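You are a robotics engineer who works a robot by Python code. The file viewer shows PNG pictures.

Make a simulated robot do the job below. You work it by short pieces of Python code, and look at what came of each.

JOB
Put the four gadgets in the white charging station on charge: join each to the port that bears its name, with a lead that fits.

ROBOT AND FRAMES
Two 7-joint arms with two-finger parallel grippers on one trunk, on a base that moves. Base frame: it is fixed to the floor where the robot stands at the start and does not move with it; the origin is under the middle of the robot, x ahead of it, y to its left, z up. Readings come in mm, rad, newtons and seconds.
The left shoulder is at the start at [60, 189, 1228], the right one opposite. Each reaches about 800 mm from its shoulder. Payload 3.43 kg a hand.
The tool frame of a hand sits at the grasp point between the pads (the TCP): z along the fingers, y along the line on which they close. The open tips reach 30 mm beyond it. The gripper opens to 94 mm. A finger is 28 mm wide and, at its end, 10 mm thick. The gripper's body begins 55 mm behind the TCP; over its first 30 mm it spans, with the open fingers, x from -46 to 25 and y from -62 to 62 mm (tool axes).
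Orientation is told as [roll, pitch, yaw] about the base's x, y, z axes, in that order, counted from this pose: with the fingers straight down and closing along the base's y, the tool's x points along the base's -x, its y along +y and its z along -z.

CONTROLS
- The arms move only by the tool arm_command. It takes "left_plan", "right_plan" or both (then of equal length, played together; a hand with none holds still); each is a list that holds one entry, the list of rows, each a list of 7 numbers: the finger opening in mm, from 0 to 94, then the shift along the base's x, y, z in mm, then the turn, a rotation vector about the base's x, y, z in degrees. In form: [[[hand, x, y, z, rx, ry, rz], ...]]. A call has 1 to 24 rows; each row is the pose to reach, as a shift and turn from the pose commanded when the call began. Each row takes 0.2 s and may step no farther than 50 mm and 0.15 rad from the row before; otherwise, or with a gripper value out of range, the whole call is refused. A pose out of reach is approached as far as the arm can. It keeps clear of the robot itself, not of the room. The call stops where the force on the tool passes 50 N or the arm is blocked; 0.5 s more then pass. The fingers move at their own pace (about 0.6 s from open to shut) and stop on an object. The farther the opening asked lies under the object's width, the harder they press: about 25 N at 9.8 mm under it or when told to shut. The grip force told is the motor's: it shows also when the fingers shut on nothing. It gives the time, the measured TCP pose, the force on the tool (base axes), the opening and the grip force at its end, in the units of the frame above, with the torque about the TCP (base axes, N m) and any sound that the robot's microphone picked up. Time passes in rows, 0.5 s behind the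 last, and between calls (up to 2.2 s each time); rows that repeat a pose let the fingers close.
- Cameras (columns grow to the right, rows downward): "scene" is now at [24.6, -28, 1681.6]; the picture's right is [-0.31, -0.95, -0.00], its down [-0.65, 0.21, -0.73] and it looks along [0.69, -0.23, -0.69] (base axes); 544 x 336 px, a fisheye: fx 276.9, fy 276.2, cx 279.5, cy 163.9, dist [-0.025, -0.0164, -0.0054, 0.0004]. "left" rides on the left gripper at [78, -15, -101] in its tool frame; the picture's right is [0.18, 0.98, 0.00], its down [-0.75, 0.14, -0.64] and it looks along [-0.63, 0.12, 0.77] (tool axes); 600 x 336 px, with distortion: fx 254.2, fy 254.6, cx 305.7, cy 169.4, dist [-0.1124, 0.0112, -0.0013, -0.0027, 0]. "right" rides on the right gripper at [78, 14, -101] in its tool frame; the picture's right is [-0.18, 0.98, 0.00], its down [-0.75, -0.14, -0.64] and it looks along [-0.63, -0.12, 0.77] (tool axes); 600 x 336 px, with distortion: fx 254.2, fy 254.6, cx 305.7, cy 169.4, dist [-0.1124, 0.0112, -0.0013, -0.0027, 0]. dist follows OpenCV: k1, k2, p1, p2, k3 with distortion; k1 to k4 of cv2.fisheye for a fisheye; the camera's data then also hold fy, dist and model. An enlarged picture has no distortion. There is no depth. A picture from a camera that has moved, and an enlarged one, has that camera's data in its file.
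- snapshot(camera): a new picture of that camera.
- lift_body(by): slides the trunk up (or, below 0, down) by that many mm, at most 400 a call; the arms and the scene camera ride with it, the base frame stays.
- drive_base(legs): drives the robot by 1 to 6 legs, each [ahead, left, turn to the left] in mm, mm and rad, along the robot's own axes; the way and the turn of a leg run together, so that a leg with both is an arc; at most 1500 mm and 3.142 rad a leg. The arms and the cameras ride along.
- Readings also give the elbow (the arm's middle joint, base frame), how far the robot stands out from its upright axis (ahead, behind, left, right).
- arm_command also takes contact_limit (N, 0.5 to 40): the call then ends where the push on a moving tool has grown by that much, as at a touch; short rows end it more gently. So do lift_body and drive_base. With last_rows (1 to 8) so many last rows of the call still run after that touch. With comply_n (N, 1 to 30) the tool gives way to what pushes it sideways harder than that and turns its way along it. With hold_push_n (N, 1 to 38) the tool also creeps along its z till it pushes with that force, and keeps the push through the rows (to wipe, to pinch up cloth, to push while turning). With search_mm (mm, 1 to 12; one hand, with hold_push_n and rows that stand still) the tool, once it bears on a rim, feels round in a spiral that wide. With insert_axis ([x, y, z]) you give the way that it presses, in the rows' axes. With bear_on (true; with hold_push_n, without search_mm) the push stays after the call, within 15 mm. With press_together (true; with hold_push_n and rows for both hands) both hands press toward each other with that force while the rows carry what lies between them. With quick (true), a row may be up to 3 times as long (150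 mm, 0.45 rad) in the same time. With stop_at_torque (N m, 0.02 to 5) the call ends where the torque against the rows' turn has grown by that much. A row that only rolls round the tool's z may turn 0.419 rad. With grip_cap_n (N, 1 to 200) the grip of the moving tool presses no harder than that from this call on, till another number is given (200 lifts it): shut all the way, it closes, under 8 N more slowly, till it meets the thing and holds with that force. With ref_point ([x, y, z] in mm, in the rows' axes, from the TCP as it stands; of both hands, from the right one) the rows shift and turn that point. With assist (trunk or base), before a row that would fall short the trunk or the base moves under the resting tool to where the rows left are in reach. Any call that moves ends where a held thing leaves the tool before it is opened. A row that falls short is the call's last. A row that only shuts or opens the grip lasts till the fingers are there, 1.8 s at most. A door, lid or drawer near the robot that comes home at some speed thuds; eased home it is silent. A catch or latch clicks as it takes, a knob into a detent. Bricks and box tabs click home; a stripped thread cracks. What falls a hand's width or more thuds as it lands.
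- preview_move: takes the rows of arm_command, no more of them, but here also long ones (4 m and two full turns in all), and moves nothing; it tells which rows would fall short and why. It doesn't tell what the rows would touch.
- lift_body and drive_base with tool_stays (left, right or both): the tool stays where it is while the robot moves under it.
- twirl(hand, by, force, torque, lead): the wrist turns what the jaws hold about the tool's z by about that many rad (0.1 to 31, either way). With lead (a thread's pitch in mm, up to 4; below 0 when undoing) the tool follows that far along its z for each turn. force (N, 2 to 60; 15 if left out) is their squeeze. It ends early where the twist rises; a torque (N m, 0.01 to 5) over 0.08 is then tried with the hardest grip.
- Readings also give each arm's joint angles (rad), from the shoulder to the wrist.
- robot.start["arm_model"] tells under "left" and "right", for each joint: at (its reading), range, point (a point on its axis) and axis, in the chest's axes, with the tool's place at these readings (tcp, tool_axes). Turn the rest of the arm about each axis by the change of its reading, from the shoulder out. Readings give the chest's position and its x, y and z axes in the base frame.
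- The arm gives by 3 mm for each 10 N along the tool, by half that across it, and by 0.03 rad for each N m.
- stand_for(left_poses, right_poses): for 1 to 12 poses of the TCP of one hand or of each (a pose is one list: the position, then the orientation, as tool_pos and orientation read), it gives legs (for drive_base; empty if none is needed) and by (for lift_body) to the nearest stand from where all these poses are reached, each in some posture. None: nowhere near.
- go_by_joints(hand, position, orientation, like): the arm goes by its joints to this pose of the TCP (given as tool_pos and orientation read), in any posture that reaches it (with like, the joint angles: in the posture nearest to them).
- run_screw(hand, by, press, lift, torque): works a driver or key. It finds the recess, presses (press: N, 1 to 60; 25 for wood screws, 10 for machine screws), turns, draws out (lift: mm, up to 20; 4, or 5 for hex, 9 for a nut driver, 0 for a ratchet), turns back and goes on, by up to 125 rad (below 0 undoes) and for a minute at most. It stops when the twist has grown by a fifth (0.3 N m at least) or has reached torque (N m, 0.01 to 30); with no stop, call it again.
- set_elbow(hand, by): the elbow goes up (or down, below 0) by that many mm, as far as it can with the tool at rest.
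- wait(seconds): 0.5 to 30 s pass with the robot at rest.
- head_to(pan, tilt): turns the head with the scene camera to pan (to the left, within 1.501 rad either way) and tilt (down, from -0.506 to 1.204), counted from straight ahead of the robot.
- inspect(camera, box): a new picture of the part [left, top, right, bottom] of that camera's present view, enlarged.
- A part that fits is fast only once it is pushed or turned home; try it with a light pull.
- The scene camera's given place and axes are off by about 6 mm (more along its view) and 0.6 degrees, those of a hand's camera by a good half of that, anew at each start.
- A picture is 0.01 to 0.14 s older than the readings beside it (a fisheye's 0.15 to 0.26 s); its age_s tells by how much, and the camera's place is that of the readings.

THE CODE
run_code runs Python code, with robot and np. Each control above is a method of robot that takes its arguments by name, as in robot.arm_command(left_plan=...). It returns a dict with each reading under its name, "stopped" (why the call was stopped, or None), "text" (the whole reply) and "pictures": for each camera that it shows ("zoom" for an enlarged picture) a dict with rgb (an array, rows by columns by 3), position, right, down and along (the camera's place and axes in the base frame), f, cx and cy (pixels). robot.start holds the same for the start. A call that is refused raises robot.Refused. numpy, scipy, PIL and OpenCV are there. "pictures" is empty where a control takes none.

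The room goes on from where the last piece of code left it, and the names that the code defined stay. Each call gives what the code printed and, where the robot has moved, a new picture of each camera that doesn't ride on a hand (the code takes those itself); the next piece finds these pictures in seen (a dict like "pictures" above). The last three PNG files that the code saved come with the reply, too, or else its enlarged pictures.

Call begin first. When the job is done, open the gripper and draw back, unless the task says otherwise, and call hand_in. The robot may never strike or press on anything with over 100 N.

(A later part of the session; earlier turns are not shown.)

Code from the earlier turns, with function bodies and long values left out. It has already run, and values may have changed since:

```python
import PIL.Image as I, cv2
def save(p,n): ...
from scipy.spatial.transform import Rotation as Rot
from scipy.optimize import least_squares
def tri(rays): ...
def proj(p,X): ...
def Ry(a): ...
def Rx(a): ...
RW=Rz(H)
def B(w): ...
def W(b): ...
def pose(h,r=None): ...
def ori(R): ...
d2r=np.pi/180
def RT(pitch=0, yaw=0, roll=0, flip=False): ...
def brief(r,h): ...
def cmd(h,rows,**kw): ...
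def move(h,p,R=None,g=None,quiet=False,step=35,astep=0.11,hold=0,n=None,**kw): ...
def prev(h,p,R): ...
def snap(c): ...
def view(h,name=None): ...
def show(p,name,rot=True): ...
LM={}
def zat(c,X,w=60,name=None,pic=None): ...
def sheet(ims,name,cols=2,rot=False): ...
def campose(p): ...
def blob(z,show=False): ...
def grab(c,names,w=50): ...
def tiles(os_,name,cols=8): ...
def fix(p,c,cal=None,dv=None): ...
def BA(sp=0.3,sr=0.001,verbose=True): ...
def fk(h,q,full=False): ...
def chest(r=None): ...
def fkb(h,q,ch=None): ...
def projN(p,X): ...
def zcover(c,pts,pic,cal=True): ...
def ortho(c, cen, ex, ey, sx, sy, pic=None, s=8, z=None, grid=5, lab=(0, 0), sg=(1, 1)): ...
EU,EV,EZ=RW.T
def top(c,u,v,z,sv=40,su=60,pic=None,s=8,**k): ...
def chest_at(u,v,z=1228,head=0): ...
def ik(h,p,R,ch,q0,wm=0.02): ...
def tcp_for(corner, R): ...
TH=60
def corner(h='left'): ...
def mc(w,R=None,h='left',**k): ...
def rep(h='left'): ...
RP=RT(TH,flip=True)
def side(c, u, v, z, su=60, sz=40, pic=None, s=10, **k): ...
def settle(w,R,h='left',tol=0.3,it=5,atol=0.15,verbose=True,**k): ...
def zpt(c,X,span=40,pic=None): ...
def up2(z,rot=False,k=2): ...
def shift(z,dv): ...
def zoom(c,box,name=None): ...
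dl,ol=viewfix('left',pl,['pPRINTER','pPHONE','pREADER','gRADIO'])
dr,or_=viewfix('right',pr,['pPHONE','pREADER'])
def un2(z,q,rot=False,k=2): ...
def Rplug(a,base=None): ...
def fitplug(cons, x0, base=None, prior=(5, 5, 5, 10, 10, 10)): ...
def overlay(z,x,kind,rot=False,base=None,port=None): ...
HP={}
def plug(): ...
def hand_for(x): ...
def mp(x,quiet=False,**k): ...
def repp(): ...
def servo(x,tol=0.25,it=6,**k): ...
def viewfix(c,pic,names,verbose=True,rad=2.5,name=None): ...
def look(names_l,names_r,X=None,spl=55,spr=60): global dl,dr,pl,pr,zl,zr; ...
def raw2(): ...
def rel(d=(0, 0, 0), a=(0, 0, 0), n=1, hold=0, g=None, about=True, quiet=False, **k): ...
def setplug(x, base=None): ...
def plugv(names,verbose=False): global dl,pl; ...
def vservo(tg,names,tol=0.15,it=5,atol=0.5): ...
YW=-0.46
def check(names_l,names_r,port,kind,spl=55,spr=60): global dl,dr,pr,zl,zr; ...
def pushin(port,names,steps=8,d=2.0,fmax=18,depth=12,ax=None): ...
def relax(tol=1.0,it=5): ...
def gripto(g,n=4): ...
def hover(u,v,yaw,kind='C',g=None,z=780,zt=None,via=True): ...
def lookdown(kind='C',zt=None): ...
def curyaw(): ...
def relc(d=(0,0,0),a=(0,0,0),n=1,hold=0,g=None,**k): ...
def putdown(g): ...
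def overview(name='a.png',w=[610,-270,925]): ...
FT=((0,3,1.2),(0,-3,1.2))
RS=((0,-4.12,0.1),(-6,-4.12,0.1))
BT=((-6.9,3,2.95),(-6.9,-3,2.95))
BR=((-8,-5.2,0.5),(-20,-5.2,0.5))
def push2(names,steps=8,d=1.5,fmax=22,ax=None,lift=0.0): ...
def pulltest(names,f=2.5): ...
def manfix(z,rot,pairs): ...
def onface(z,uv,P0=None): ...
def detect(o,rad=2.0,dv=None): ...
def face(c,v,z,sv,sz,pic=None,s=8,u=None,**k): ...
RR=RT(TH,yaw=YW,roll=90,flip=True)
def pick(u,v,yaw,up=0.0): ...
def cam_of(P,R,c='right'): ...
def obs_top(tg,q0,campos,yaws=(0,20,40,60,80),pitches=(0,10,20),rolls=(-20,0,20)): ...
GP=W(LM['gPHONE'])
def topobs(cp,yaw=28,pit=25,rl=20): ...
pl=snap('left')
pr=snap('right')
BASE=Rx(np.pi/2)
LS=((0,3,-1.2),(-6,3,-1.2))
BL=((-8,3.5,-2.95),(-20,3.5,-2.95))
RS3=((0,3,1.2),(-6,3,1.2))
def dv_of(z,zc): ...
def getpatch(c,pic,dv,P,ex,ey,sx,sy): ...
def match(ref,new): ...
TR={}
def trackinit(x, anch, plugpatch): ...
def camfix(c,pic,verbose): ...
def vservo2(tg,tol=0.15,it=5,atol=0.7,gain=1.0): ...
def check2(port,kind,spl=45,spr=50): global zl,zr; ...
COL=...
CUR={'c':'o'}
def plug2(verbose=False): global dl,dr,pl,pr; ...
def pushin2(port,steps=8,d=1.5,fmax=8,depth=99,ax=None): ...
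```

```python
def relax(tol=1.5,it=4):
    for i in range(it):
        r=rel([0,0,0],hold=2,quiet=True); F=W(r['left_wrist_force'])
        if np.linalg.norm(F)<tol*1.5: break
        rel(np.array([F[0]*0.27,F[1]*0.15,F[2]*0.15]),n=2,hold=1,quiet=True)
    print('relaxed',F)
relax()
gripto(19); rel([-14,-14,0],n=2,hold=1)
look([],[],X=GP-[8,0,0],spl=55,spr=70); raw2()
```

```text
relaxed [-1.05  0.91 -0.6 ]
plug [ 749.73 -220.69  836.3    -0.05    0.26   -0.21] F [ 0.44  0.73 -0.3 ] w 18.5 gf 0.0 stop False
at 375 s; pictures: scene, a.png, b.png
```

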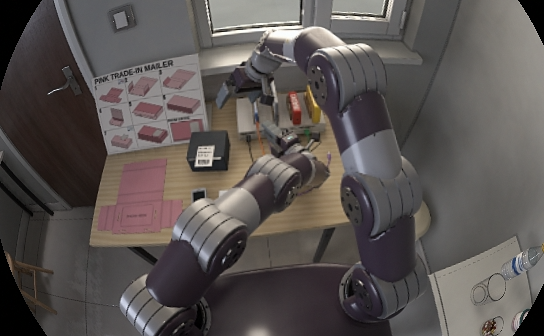

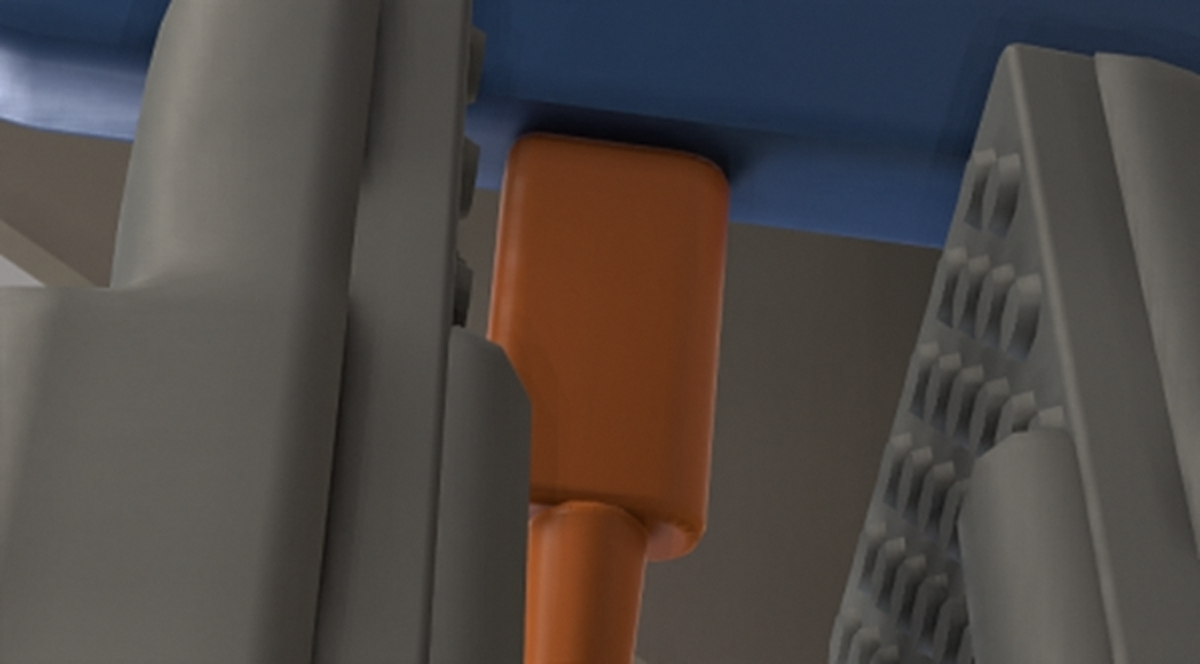

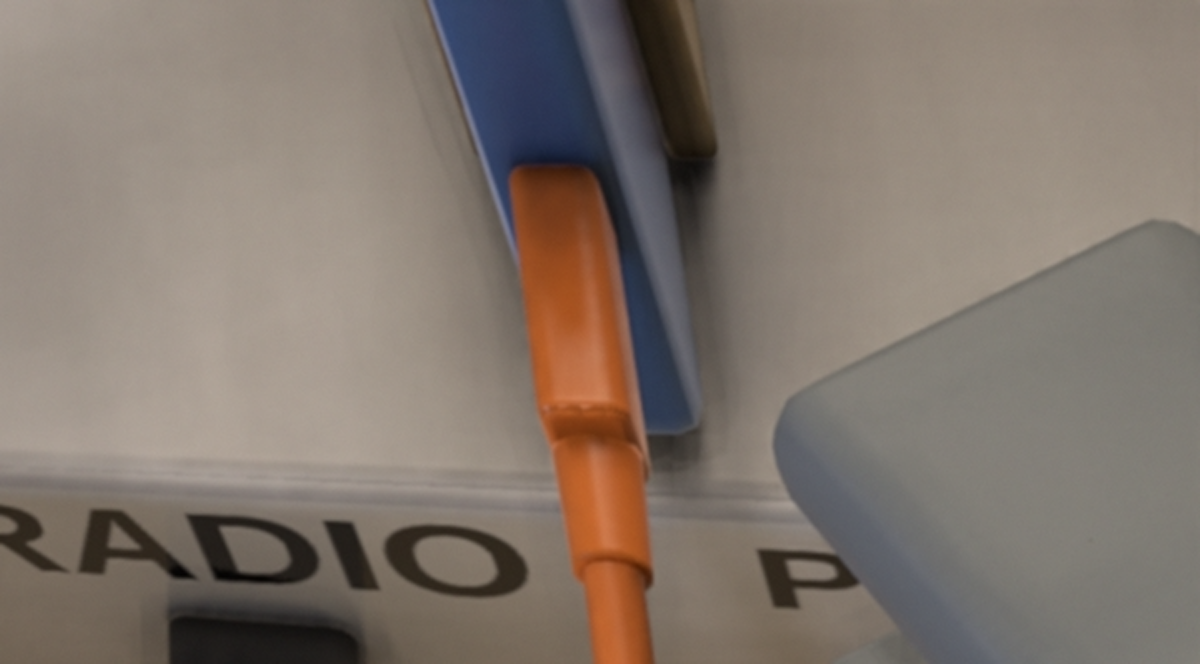

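```python
def park_right():
    p,R=pose('right')
    move('right',p+[0,0,40],R,quiet=True)
    r=move('right',B([660,-560,1050]),RT(35,yaw=55,roll=10))
mc([712,-250,845],RR,step=12,contact_limit=5)
park_right()
mc([700,-275,900],RR,step=20)
mc([690,-290,900],RP,astep=0.09)
p=overview(w=[600,-280,930])
```

```text
corner [ 711.76 -249.24  845.17] rel rpy [89.93  0.01 -0.65] F [0.6 0.5 0.2] w 18.5 gf 0.1 stop None
right W [ 659.89 -560.19 1049.9 ] rpy [ 12.32 -34.38  48.07] F [-0.84 -0.15 -0.6 ] w 94.0 gf 0.1 stop None
   > right joints allow a turn about the tool's z of: [1.396, -4.538]
corner [ 700.49 -275.33  900.87] rel rpy [89.93  0.01 -0.77] F [-0.51 -0.01 -0.2 ] w 18.5 gf 0.0 stop None
corner [ 688.93 -289.67  899.92] rel rpy [0.35 0.24 0.23] F [-0.42 -1.14  0.2 ] w 18.5 gf 0.0 stop None
corner [ 599.72 -279.31  929.96] rel rpy [-0.07  9.81 -0.01] F [ 0.03 -0.92  0.2 ] w 94.0 gf 0.0 stop None
at 387 s; pictures: scene, b.png, a.png, c.png
```

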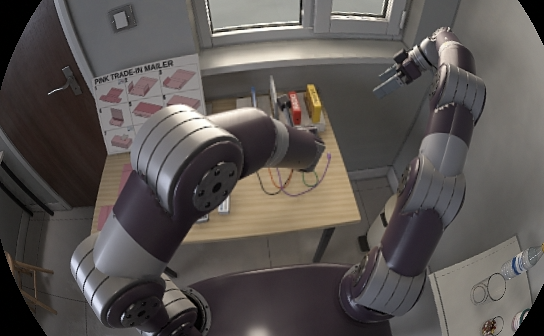

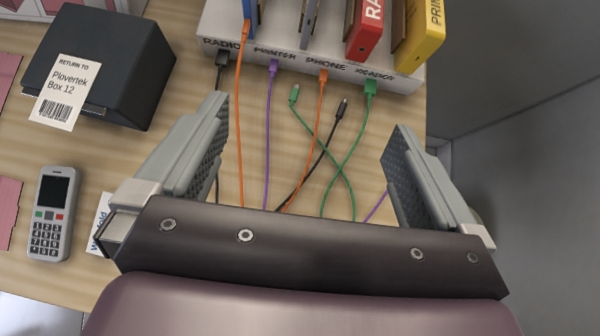

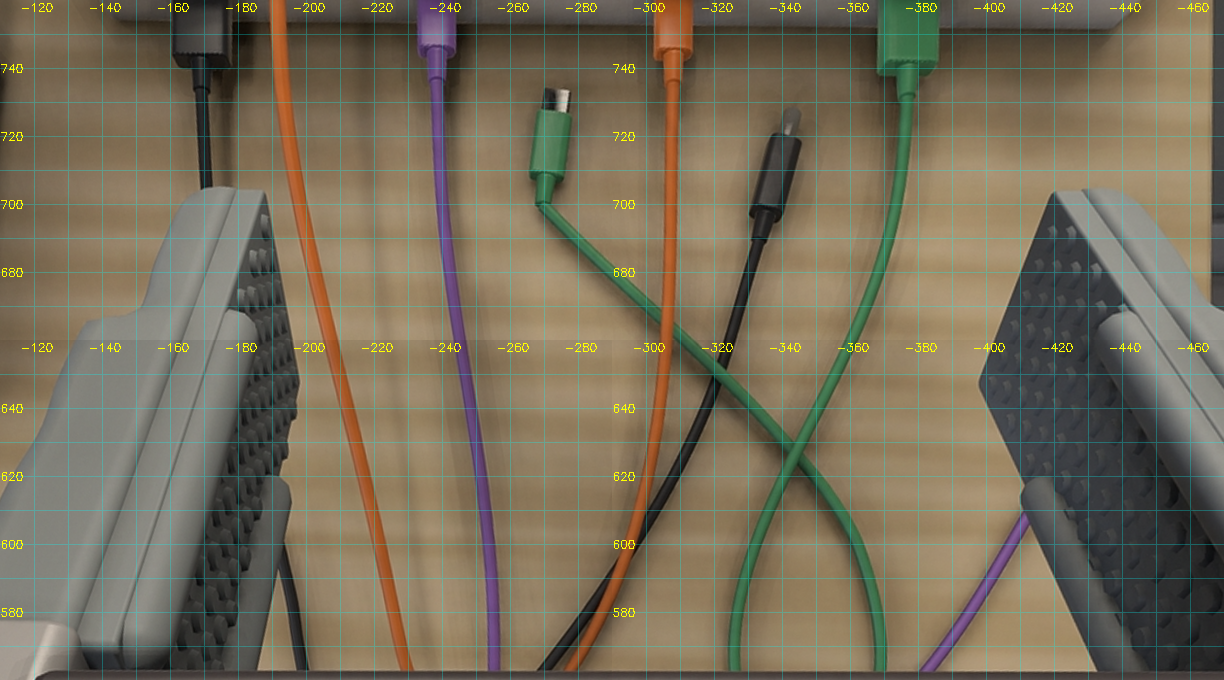

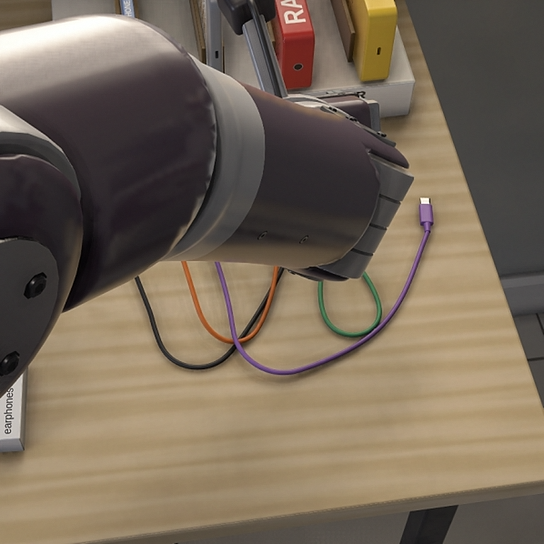

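```python
hover(712.5,-271.5,-6,'C',g=20)
```

```text
corner [ 712.36 -272.43  779.45] rel rpy [-0.12  0.13 -5.72] F [ 0.33  0.14 -0.4 ] w 19.7 gf 0.1 stop None
[-0.637, 0.644, 1.028, 0.923, 0.862, -0.618, 2.674]
at 392 s; pictures: scene, b.png, a.png
```

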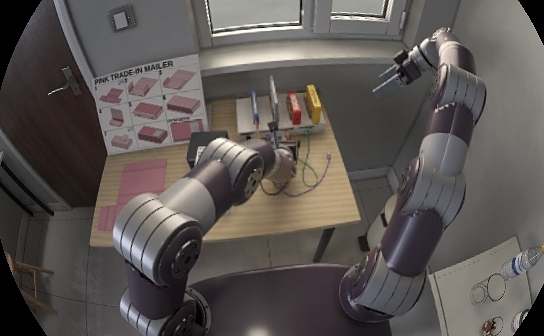

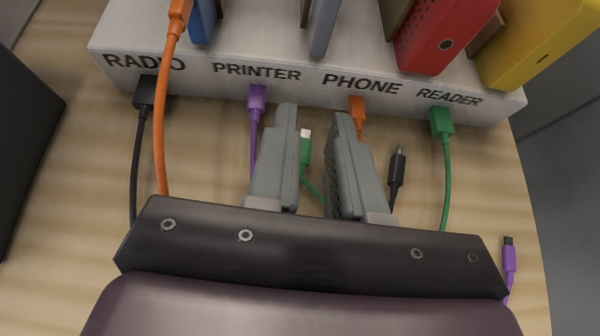

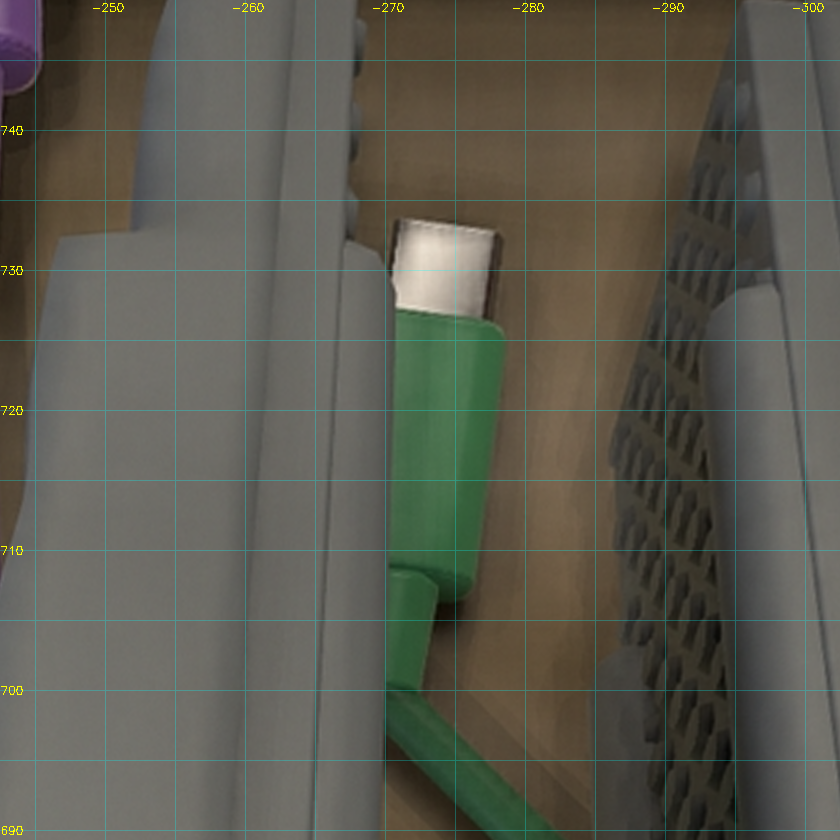

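```python
pick(713.4,-272.6,-7.3)
```

```text
corner [ 713.16 -271.37  763.52] rel rpy [ 0.    0.24 -7.82] F [-0.61  0.01  0.5 ] w 19.7 gf 0.1 stop stopped in row 10 (left hand): the force on the tool changed by as much as was asked; the commanded pose now lies on the row's line, as far along as the tool got
   > stopped in row 10 (left hand): the force on the tool changed by as much as was asked; the commanded pose now lies on the row's line, as far along as the tool got
corner [ 713.65 -271.7   763.55] rel rpy [ 0.09  0.13 -7.72] F [0.72 0.07 0.  ] w 10.0 gf 11.0 stop None
corner [ 713.61 -271.37  763.55] rel rpy [ 0.14  0.13 -7.74] F [-0.84 -0.15  0.  ] w 9.6 gf 24.3 stop None
at 397 s; pictures: scene, b.png, a.png
```

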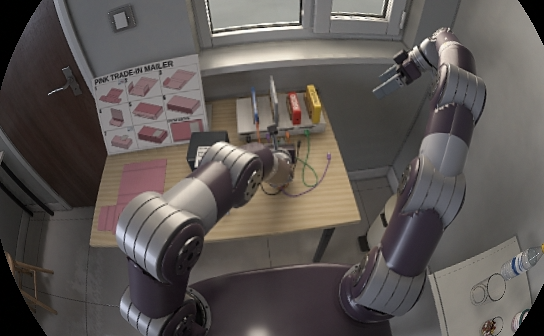

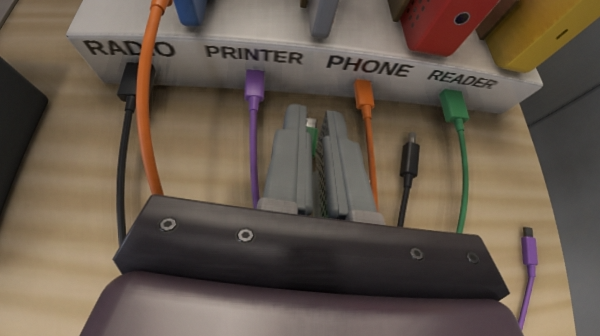

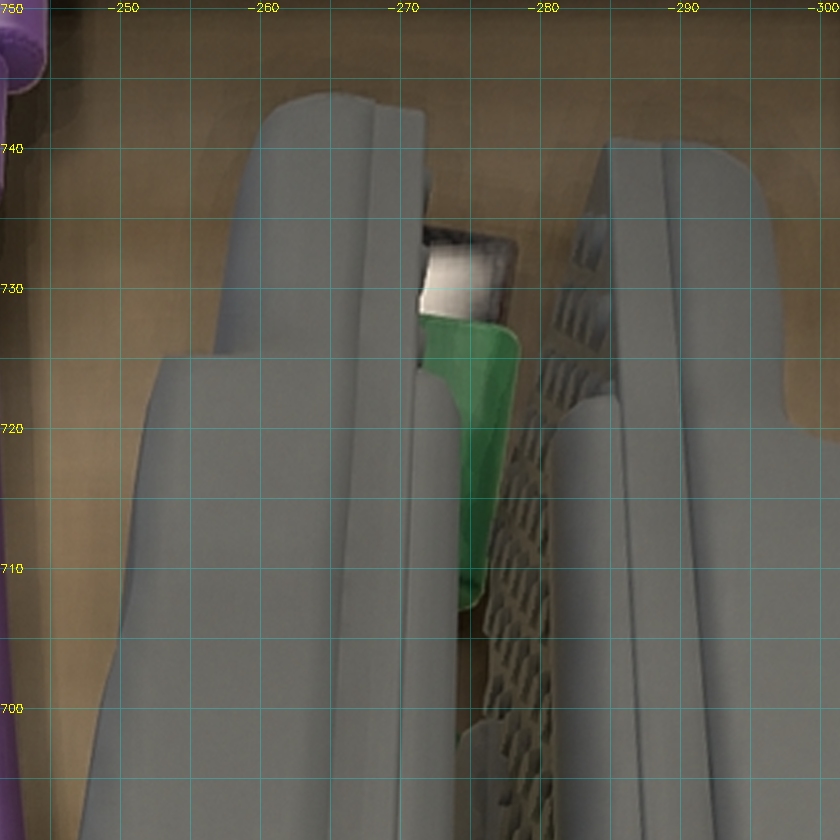

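```python
r=move('right',B([700,-560,900]),RT(42,yaw=72))
relc([-3,0,20],n=2,hold=1,contact_limit=4); rep()
mc([700,-280,850],RT(TH,yaw=0,flip=True),step=12,contact_limit=4,hold=1)
p=snap('right'); z=zpt('right',B([670,-300,810]),260,p); I.fromarray(up2(z,True)).save('a.png'); save(snap('left'),'b.png')
```

```text
right W [ 702.2  -559.71  900.5 ] rpy [  0.23 -42.17  71.85] F [0.74 0.68 1.  ] w 94.0 gf 0.0 stop None
   > right joints allow a turn about the tool's z of: [1.745, -4.189]
corner [ 711.37 -271.95  784.05] rel rpy [ 0.2   0.13 -7.75] F [ 0.08 -0.12 -0.6 ] w 9.6 gf 24.2 stop None
corner [ 699.28 -280.93  851.09] rel rpy [-0.09  0.01 -0.23] F [0.52 0.61 0.1 ] w 9.6 gf 24.8 stop None
at 403 s; pictures: scene, a.png, b.png
```

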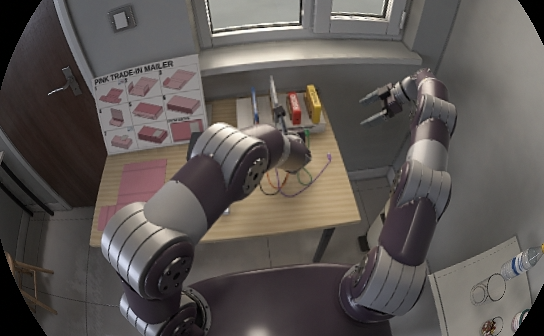

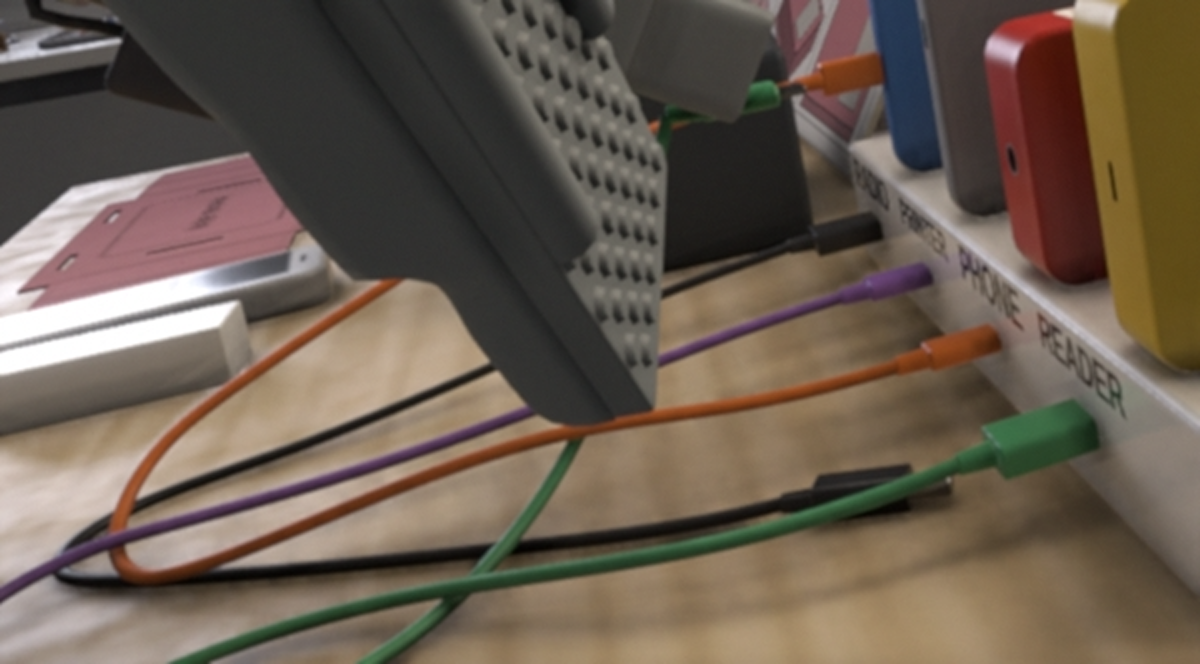

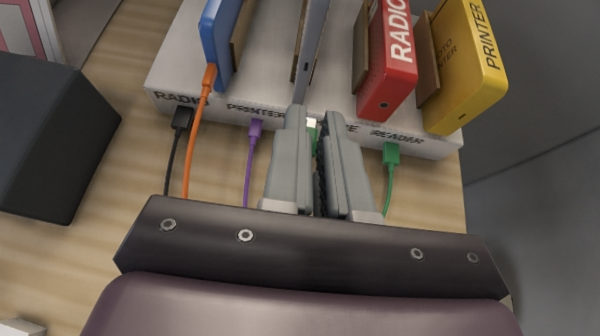

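```python
move('right',B([660,-580,1040]),RT(35,yaw=55,roll=10))
GP=W(LM['gREADER'])
mc([703,-276,868],RP,contact_limit=4)
prev('left',tcp_for(B([GP[0]-14,GP[1],GP[2]]),RR),RR)
r=mc([705,-274,866],RR,astep=0.09,hold=1); print(r['left_joint angles'])
r=mc([GP[0]-34,GP[1],GP[2]+0.3],RR,step=10,hold=1,contact_limit=4); print(r['left_joint angles'])
P,R=topobs([615,-285,1065])
prev('right',P+[0,0,30],R)
r=move('right',P+[0,0,30],R); r=move('right',P,R,hold=1); print(r['right_joint angles'])
pl=snap('left'); pr=snap('right'); sheet([pl['rgb'],pr['rgb'][::-1,::-1]],'d.png',1)
X=B(corner()+[24,0,0])
zl=zpt('left',X,50,pl); zr=zpt('right',X,60,pr); raw2(); I.open('d.png').save('d.png')
```

```text
right W [ 658.18 -581.14 1041.  ] rpy [ 11.92 -34.26  48.07] F [0.63 0.09 0.3 ] w 94.0 gf 0.0 stop None
   > right joints allow a turn about the tool's z of: [1.396, -4.538]
corner [ 704.06 -277.65  867.63] rel rpy [0.03 0.18 0.31] F [ 0.73 -0.44  0.4 ] w 9.6 gf 24.0 stop None
every row is in reach
corner [ 706.26 -273.48  867.07] rel rpy [89.67 -0.   -0.83] F [ 0.07  0.39 -0.5 ] w 9.6 gf 24.3 stop None
[-0.88, 1.265, 0.354, 0.799, 1.436, -1.449, 0.866]
corner [ 720.89 -273.47  855.73] rel rpy [90.11  0.05 -0.77] F [-0.93  0.48 -0.3 ] w 9.6 gf 24.7 stop None
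[-0.855, 1.36, 0.3, 0.719, 1.421, -1.431, 0.82]
every row is in reach
right W [ 712.7 -226.  1036.5] rpy [ 22.17 -23.61  18.85] F [-0.28  0.66 -0.5 ] w 94.0 gf 0.1 stop None
   > right joints allow a turn about the tool's z of: [0.349, -5.585]
right W [ 710.06 -227.03 1005.1 ] rpy [ 21.83 -23.2   19.02] F [-0.49  0.09  0.1 ] w 94.0 gf 0.0 stop None
   > right joints allow a turn about the tool's z of: [0.349, -5.585]
[-0.117, 0.658, 0.051, 1.311, -2.545, -0.899, 2.52]
at 415 s; pictures: scene, a.png, b.png, d.png
```

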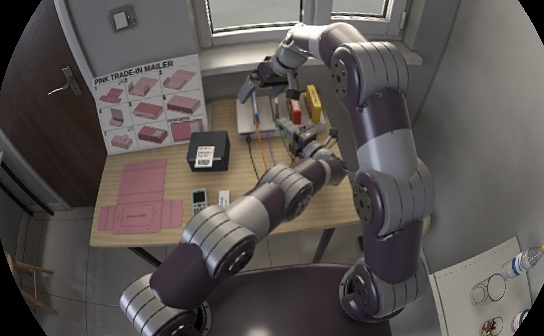

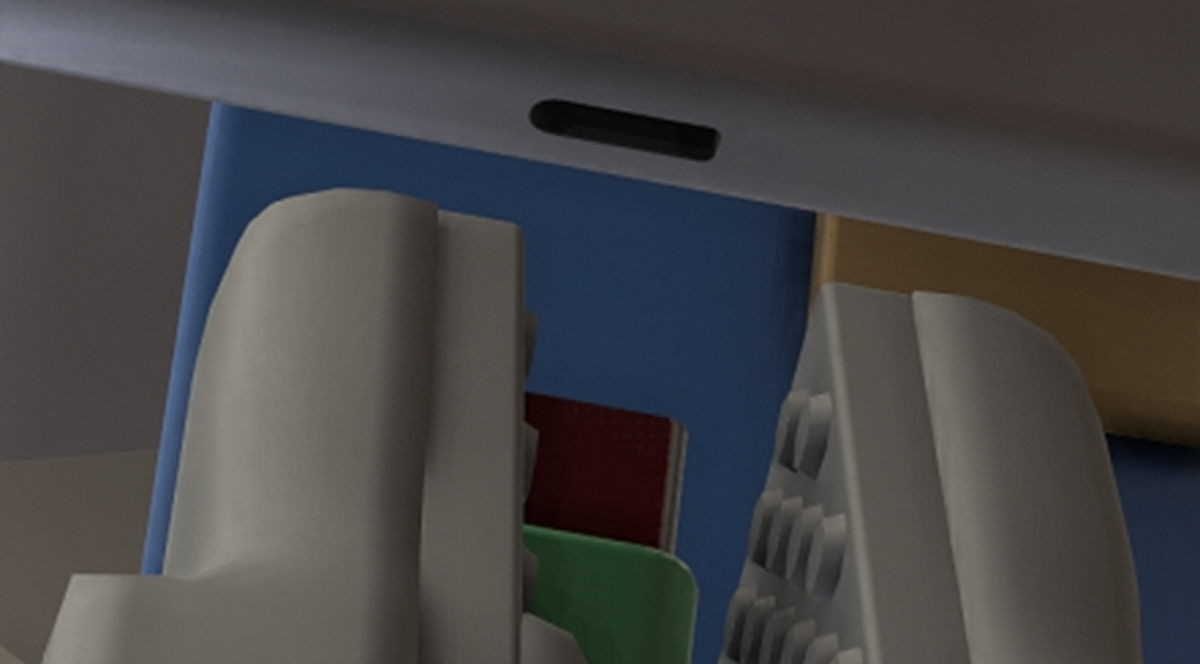

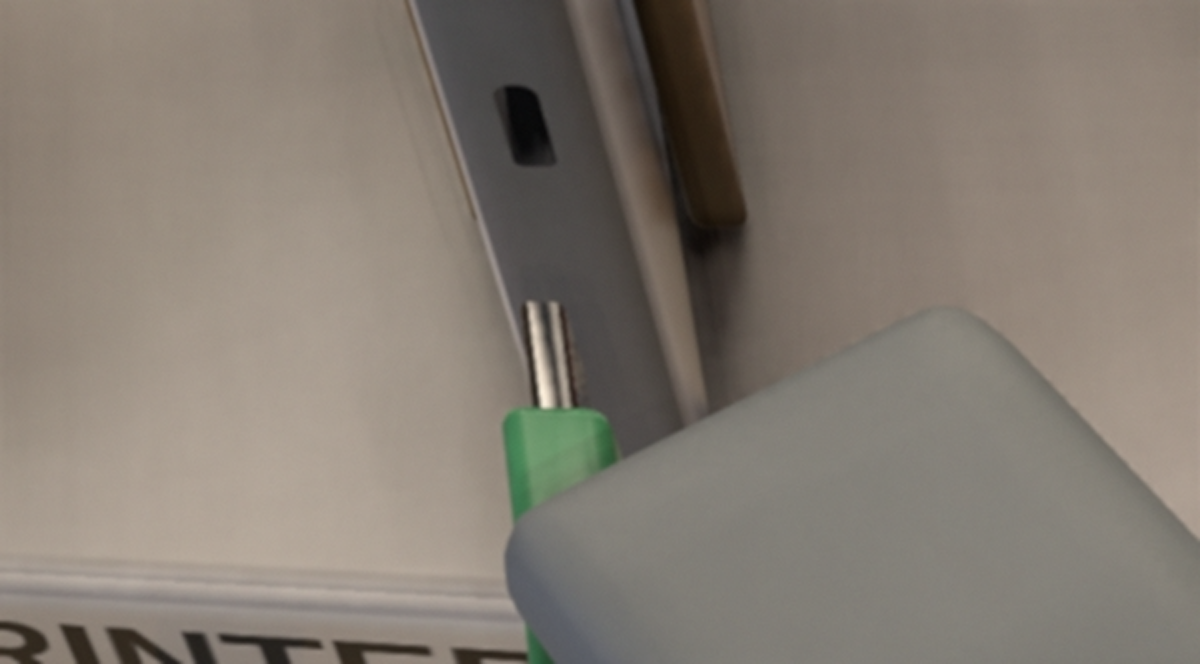

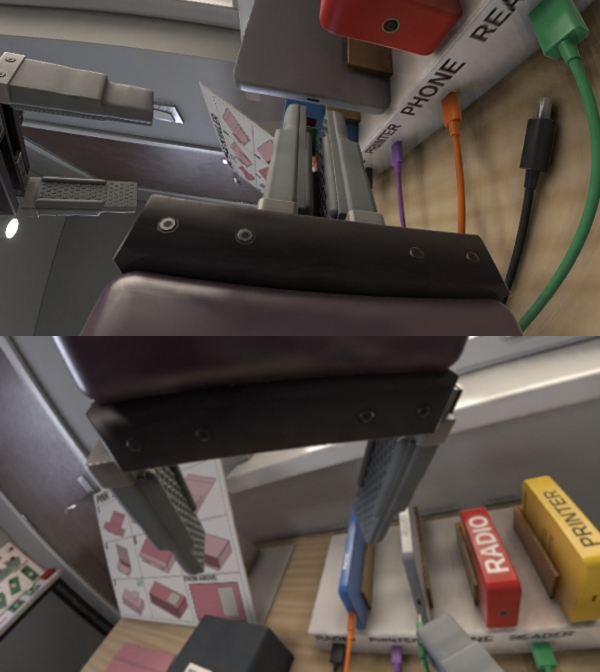

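```python
CUR['c']='g'
zl=manfix(zl,0,[((625,130),LM['gREADER'])]); zr=manfix(zr,1,[((525,126),LM['gREADER'])])
cons=[(zl,0,(530,393),*FT),(zl,0,(672,418),*FT),(zl,0,(687,435),*RS),(zl,0,(675,550),*RS),(zl,0,(528,524),*BT),(zl,0,(655,548),*BT),(zl,0,(698,600),*BR),(zl,0,(691,660),*BR),
(zr,1,(543,301),(0,4.12,0)),(zr,1,(523,310),*LS),(zr,1,(532,403),*LS),(zr,1,(564,310),*RS3),(zr,1,(577,403),*RS3),(zr,1,(502,430),*BL),(zr,1,(512,515),*BL)]
x=fitplug(cons,list(corner()+[21,0,0])+[0,0,0],base=BASE,prior=(5,5,5,5,5,8)); setplug(x,BASE); print(GP-x[:3])
sheet([overlay(zl,x,'C',base=BASE,port=LM['gREADER']),overlay(zr,x,'C',True,base=BASE,port=LM['gREADER'])],'b.png',1)
trackinit(x,{'left':[(W(LM['gRADIO']),10,10),(W(LM['pO2']),14,12),([753.5,-284,794.6],12,12),([753.7,-255,794.6],14,11)],'right':[(W(LM['gRADIO']),10,10),([754.3,-178,794.6],14,13),([753.9,-230,794.6],14,11)]},([-8,0,4.5],14,12))
print(plug2(True))
vservo2([GP[0]-3,GP[1],GP[2],0,0,YW],tol=0.18,it=5,gain=0.7)
check2('gREADER','C'); I.open('c.png').save('c.png')
```

```text
manfix [ 3.   -1.46 -0.1 ] [-0. -0.]
manfix [-3.95  4.93 -1.58] [-0.   -0.01]
plug [ 741.5  -272.54  856.54    2.13   -0.19   -1.33] res [-0.04 -0.13 -0.04 -0.01  0.15  0.16 -0.04  0.02  0.05 -0.14 -0.07  0.01  0.15  0.06 -0.04 -0.12]
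[14.61 -0.28 -0.08]
    left 0.04 -0.43 1.0
    left 0.02 -0.61 1.0
    left -0.01 -0.66 1.0
    left -0.07 -0.75 1.0
    right -1.37 2.85 0.99
    right 0.02 3.5 0.99
    right -0.42 3.5 0.99
    plug match 0.13 -0.25 1.0 gap 0.14
[ 741.43 -272.65  856.53    2.11   -0.12   -1.34]
  e [11.68 -0.16 -0.08 -2.11  0.12  0.88]
  e [-1.64 -0.05  0.7   0.03 -0.08  0.02]
  e [ 0.76  0.73  0.19 -0.06 -0.11  0.1 ]
  e [ 0.39 -0.54 -0.47 -0.09 -0.12  0.01]
  e [ 0.16 -0.04 -0.3  -0.05 -0.08  0.04]
  e [ 0.13 -0.08 -0.31 -0.05 -0.11  0.03]
    left 0.59 -0.54 0.93
    left 0.41 -0.89 1.0
    left 0.35 -0.88 1.0
    left 0.11 -1.0 1.0
    right -1.32 2.78 0.99
    right 0.1 3.5 0.99
    right -0.36 3.5 0.99
    plug match 0.18 -0.06 0.92 gap 0.03
plug2 [ 752.97 -272.73  856.76    0.05    0.11   -0.49] to port [ 3.13 -0.08 -0.31]
at 418 s; pictures: scene, b.png, a.png, c.png
```

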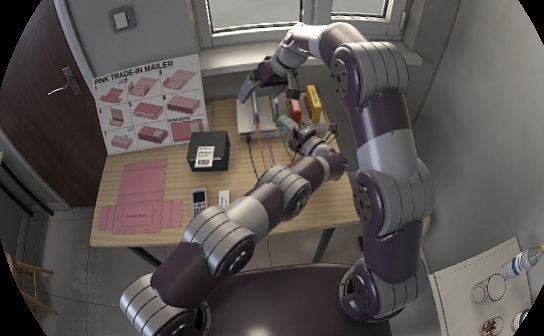

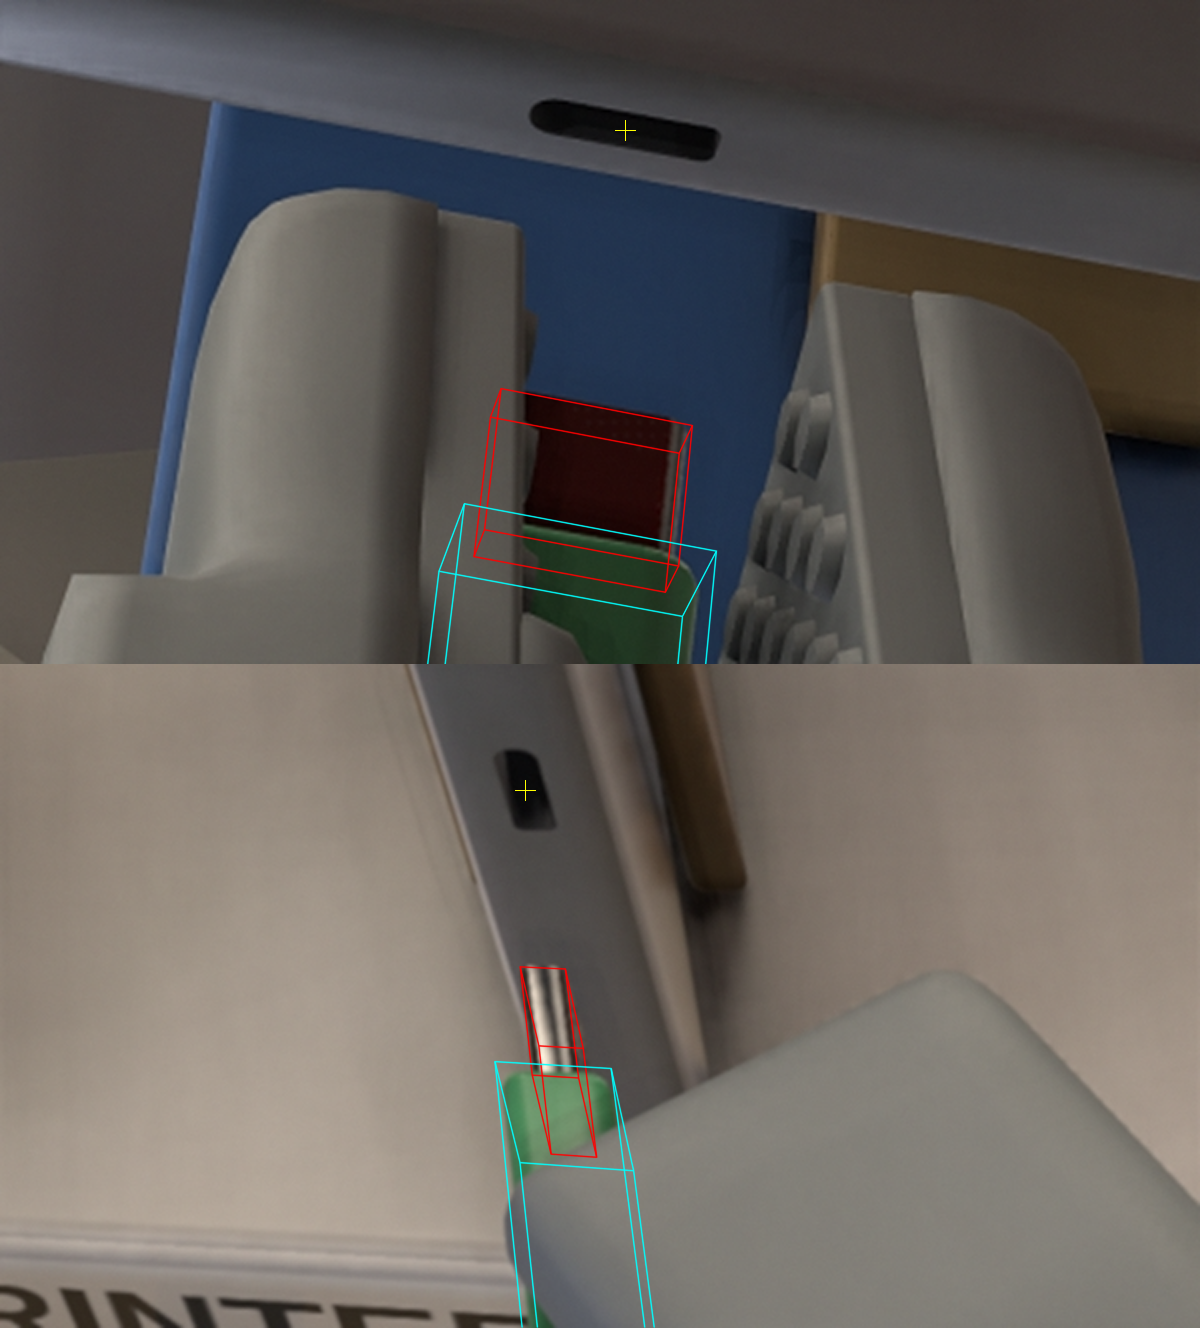

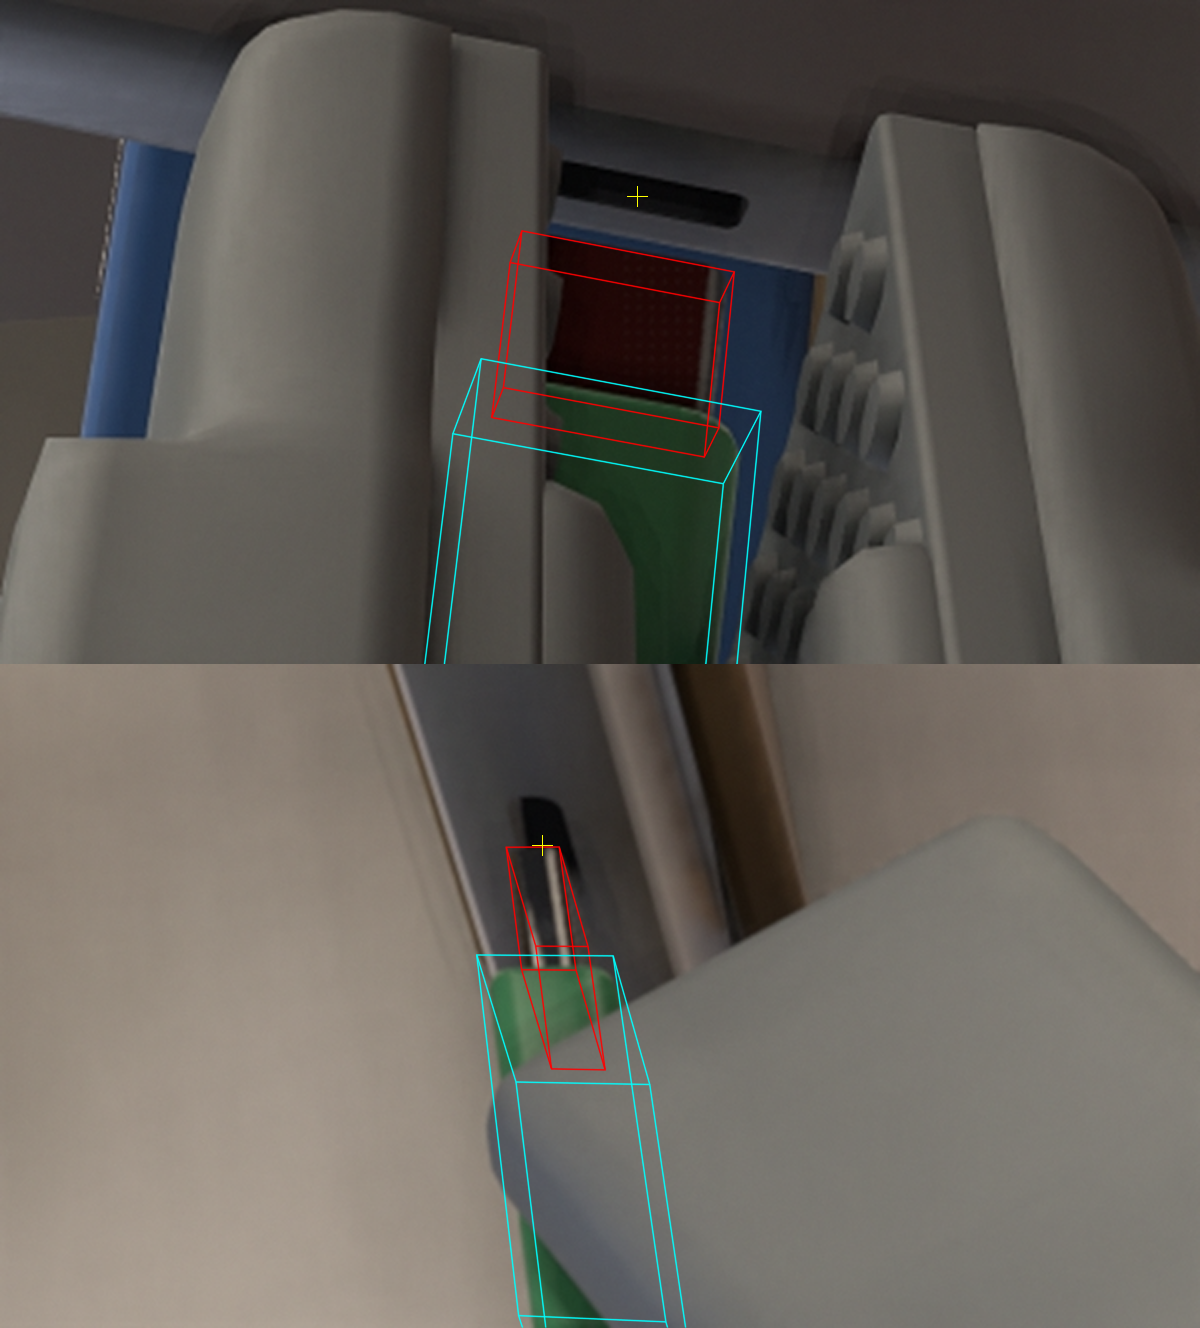

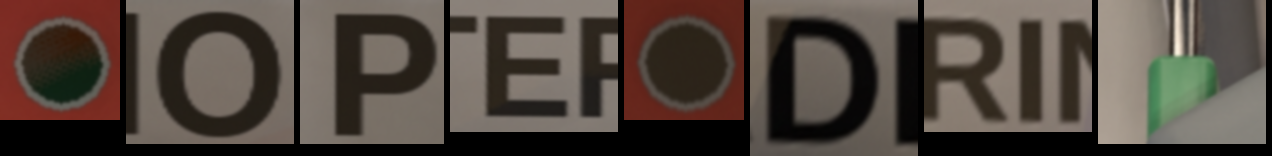

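```python
def camfix(c,pic,verbose):
    ob=[]
    for P,sv,sz,ref in TR[c]:
        new,z,zc=getpatch(c,pic,np.zeros(6),P,-EV,EZ,sv+10,sz+(16 if c=='right' else 7)); a,b,sc=match(ref,new)
        if verbose: print('   ',c,round(a,2),round(b,2),round(sc,2))
        if sc>0.75: ob.append((z,P,proj(z,P-EV*a+EZ*b)))
    def res(x):
        dv=x*[1,1,1,.001,.001,.001]
        return np.r_[np.concatenate([(proj(shift(z,dv),P)-uv)/z['f']*((P-z['position'])@z['along'])/0.07 for z,P,uv in ob]) if ob else [],x[:3]/0.8,x[3:]/3]
    s=least_squares(res,np.zeros(6),loss='soft_l1'); return s.x*[1,1,1,.001,.001,.001]
print(GP-plug2(True)[:3])
rel([1.0,-0.05,-0.25],hold=1,quiet=True); print(GP-plug2()[:3])
pushin2('gREADER',steps=8,d=1.2,fmax=7)
check2('gREADER','C')
```

```text
left 0.59 -0.54 0.93
    left 0.41 -0.89 1.0
    left 0.35 -0.88 1.0
    left 0.11 -1.0 1.0
    right -1.33 2.77 0.99
    right 0.1 3.59 0.99
    right -0.35 3.59 0.99
    plug match 0.18 -0.07 0.92 gap 0.02
[ 3.14 -0.07 -0.31]
[ 1.89 -0.04 -0.31]
depth [-0.95 -0.06  0.32] ang [ 0.03  0.09 -0.57] F [-0.27 -0.36  0.  ] w 9.6 []
depth [ 0.09 -0.07 -0.22] ang [ 0.07  0.21 -0.45] F [-0.51 -0.01  0.5 ] w 9.6 []
depth [ 0.54 -0.11 -0.35] ang [ 0.09  0.21 -0.41] F [-3.05 -0.54  0.8 ] w 9.6 []
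depth [ 1.1  -0.32 -0.45] ang [ 0.06  0.17 -0.36] F [-4.56  0.65  0.1 ] w 9.6 []
depth [ 1.64 -0.84 -0.21] ang [ 0.01  0.07 -0.14] F [-7.65  0.42 -1.  ] w 9.6 []
    left 0.17 0.14 0.94
    left -0.05 -0.26 1.0
    left -0.12 -0.27 1.0
    left -0.48 -0.44 0.99
    right -1.39 2.96 0.99
    right 0.05 3.73 0.99
    right -0.42 3.72 0.99
    plug match 0.05 0.04 0.9 gap 0.05
plug2 [ 757.75 -273.66  856.25    0.01    0.07   -0.14] to port [-1.64  0.84  0.2 ]
at 423 s; pictures: scene, a.png
```

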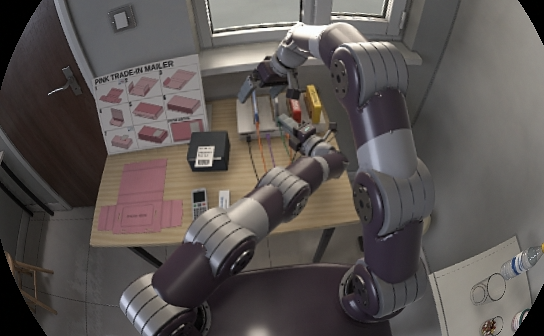

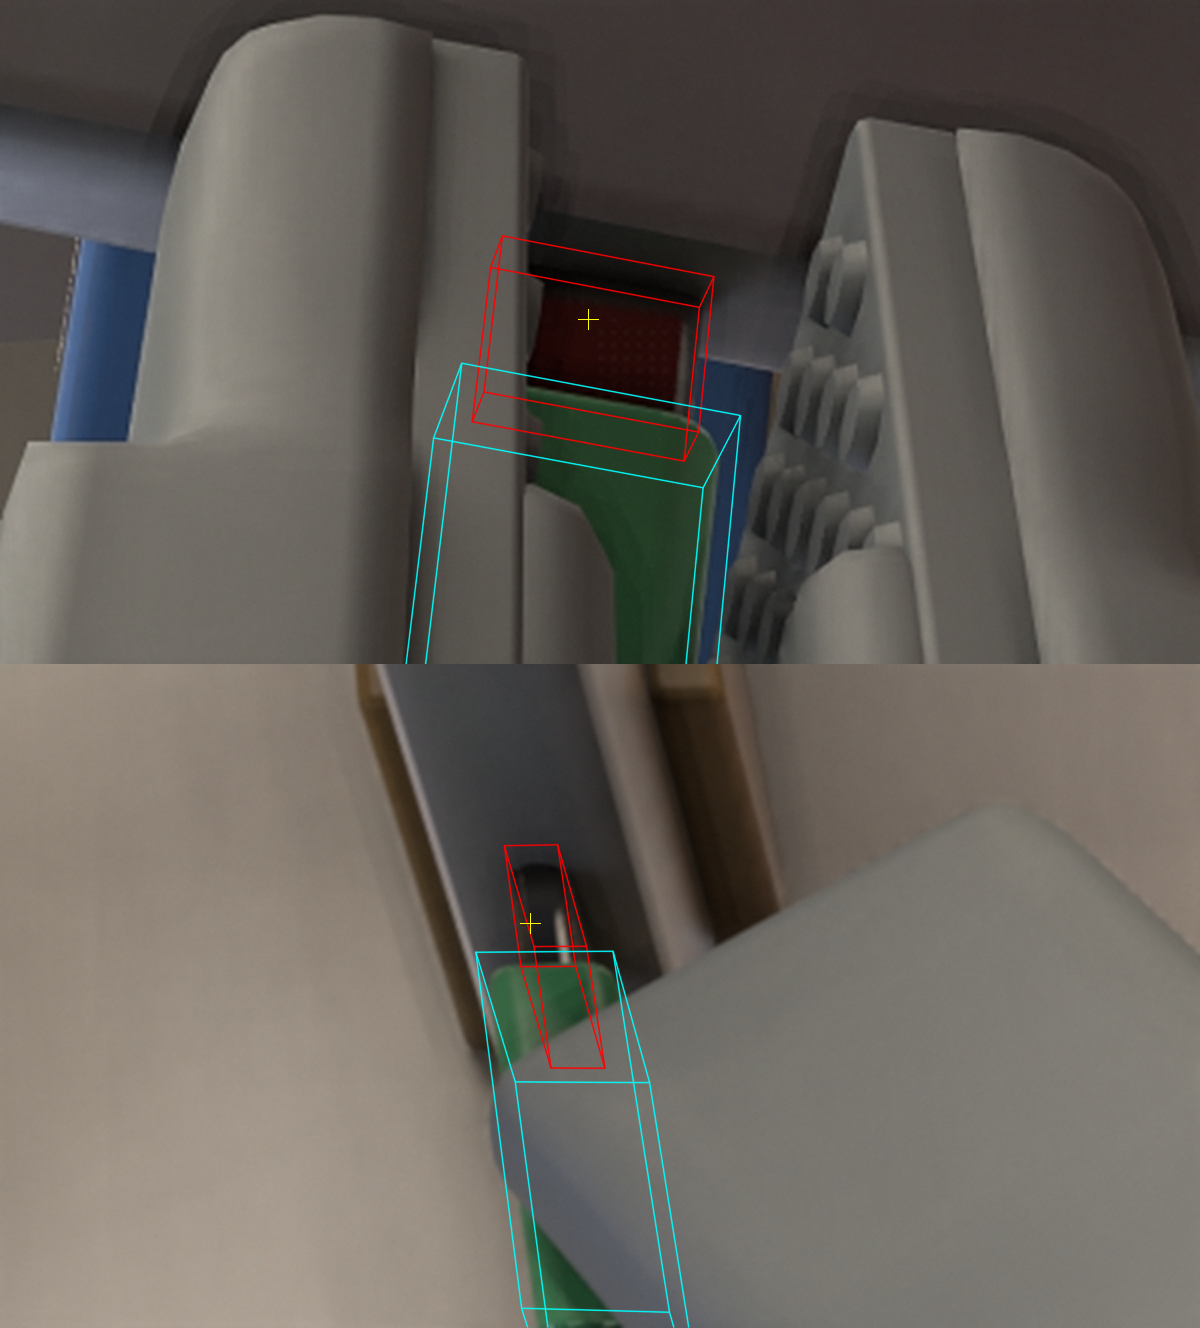

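```python
pushin2('gREADER',steps=10,d=1.3,fmax=17.5,depth=9,ax=[1,0.08,0])
check2('gREADER','C')
```

```text
depth [ 2.11 -0.65 -0.24] ang [ 0.07  0.05 -0.1 ] F [-9.94  1.26  0.3 ] w 9.6 []
depth [ 2.52 -0.5  -0.23] ang [ 0.07 -0.02 -0.08] F [-8.89  0.35  0.5 ] w 9.6 []
depth [ 3.14 -0.44 -0.36] ang [0.12 0.08 0.01] F [-13.08  -0.29   1.7 ] w 9.6 []
depth [ 3.81 -0.9   0.04] ang [0.08 0.09 0.16] F [-15.38  -0.06   0.8 ] w 9.6 []
depth [ 6.3  -0.85  0.05] ang [ 0.1  -0.    0.06] F [-13.37  -0.23   1.3 ] w 9.6 []
depth [ 7.02 -0.7  -0.12] ang [0.08 0.08 0.06] F [-12.91   0.09   0.4 ] w 9.6 []
depth [ 7.58 -0.88 -0.14] ang [0.1  0.06 0.19] F [-14.79   1.97   0.8 ] w 9.6 []
depth [ 7.98 -0.97  0.39] ang [0.12 0.11 0.26] F [-16.29   1.03   1.2 ] w 9.6 []
    plug match 0.07 -0.52 0.76 gap 0.38
depth [ 8.38 -0.94  0.38] ang [0.14 0.03 0.24] F [-17.65  -0.24   1.5 ] w 9.6 []
    left -1.35 -0.12 0.96
    left -1.78 -0.8 0.99
    left -1.99 -0.76 0.99
    left -2.41 -0.89 0.99
    right 0.03 0.17 0.99
    right -0.33 0.02 1.0
    right -0.14 0.14 1.0
    plug match 0.07 -0.53 0.76 gap 0.38
plug2 [ 764.48 -273.75  856.84    0.14    0.03    0.24] to port [-8.38  0.94 -0.38]
at 431 s; pictures: scene, a.png
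```

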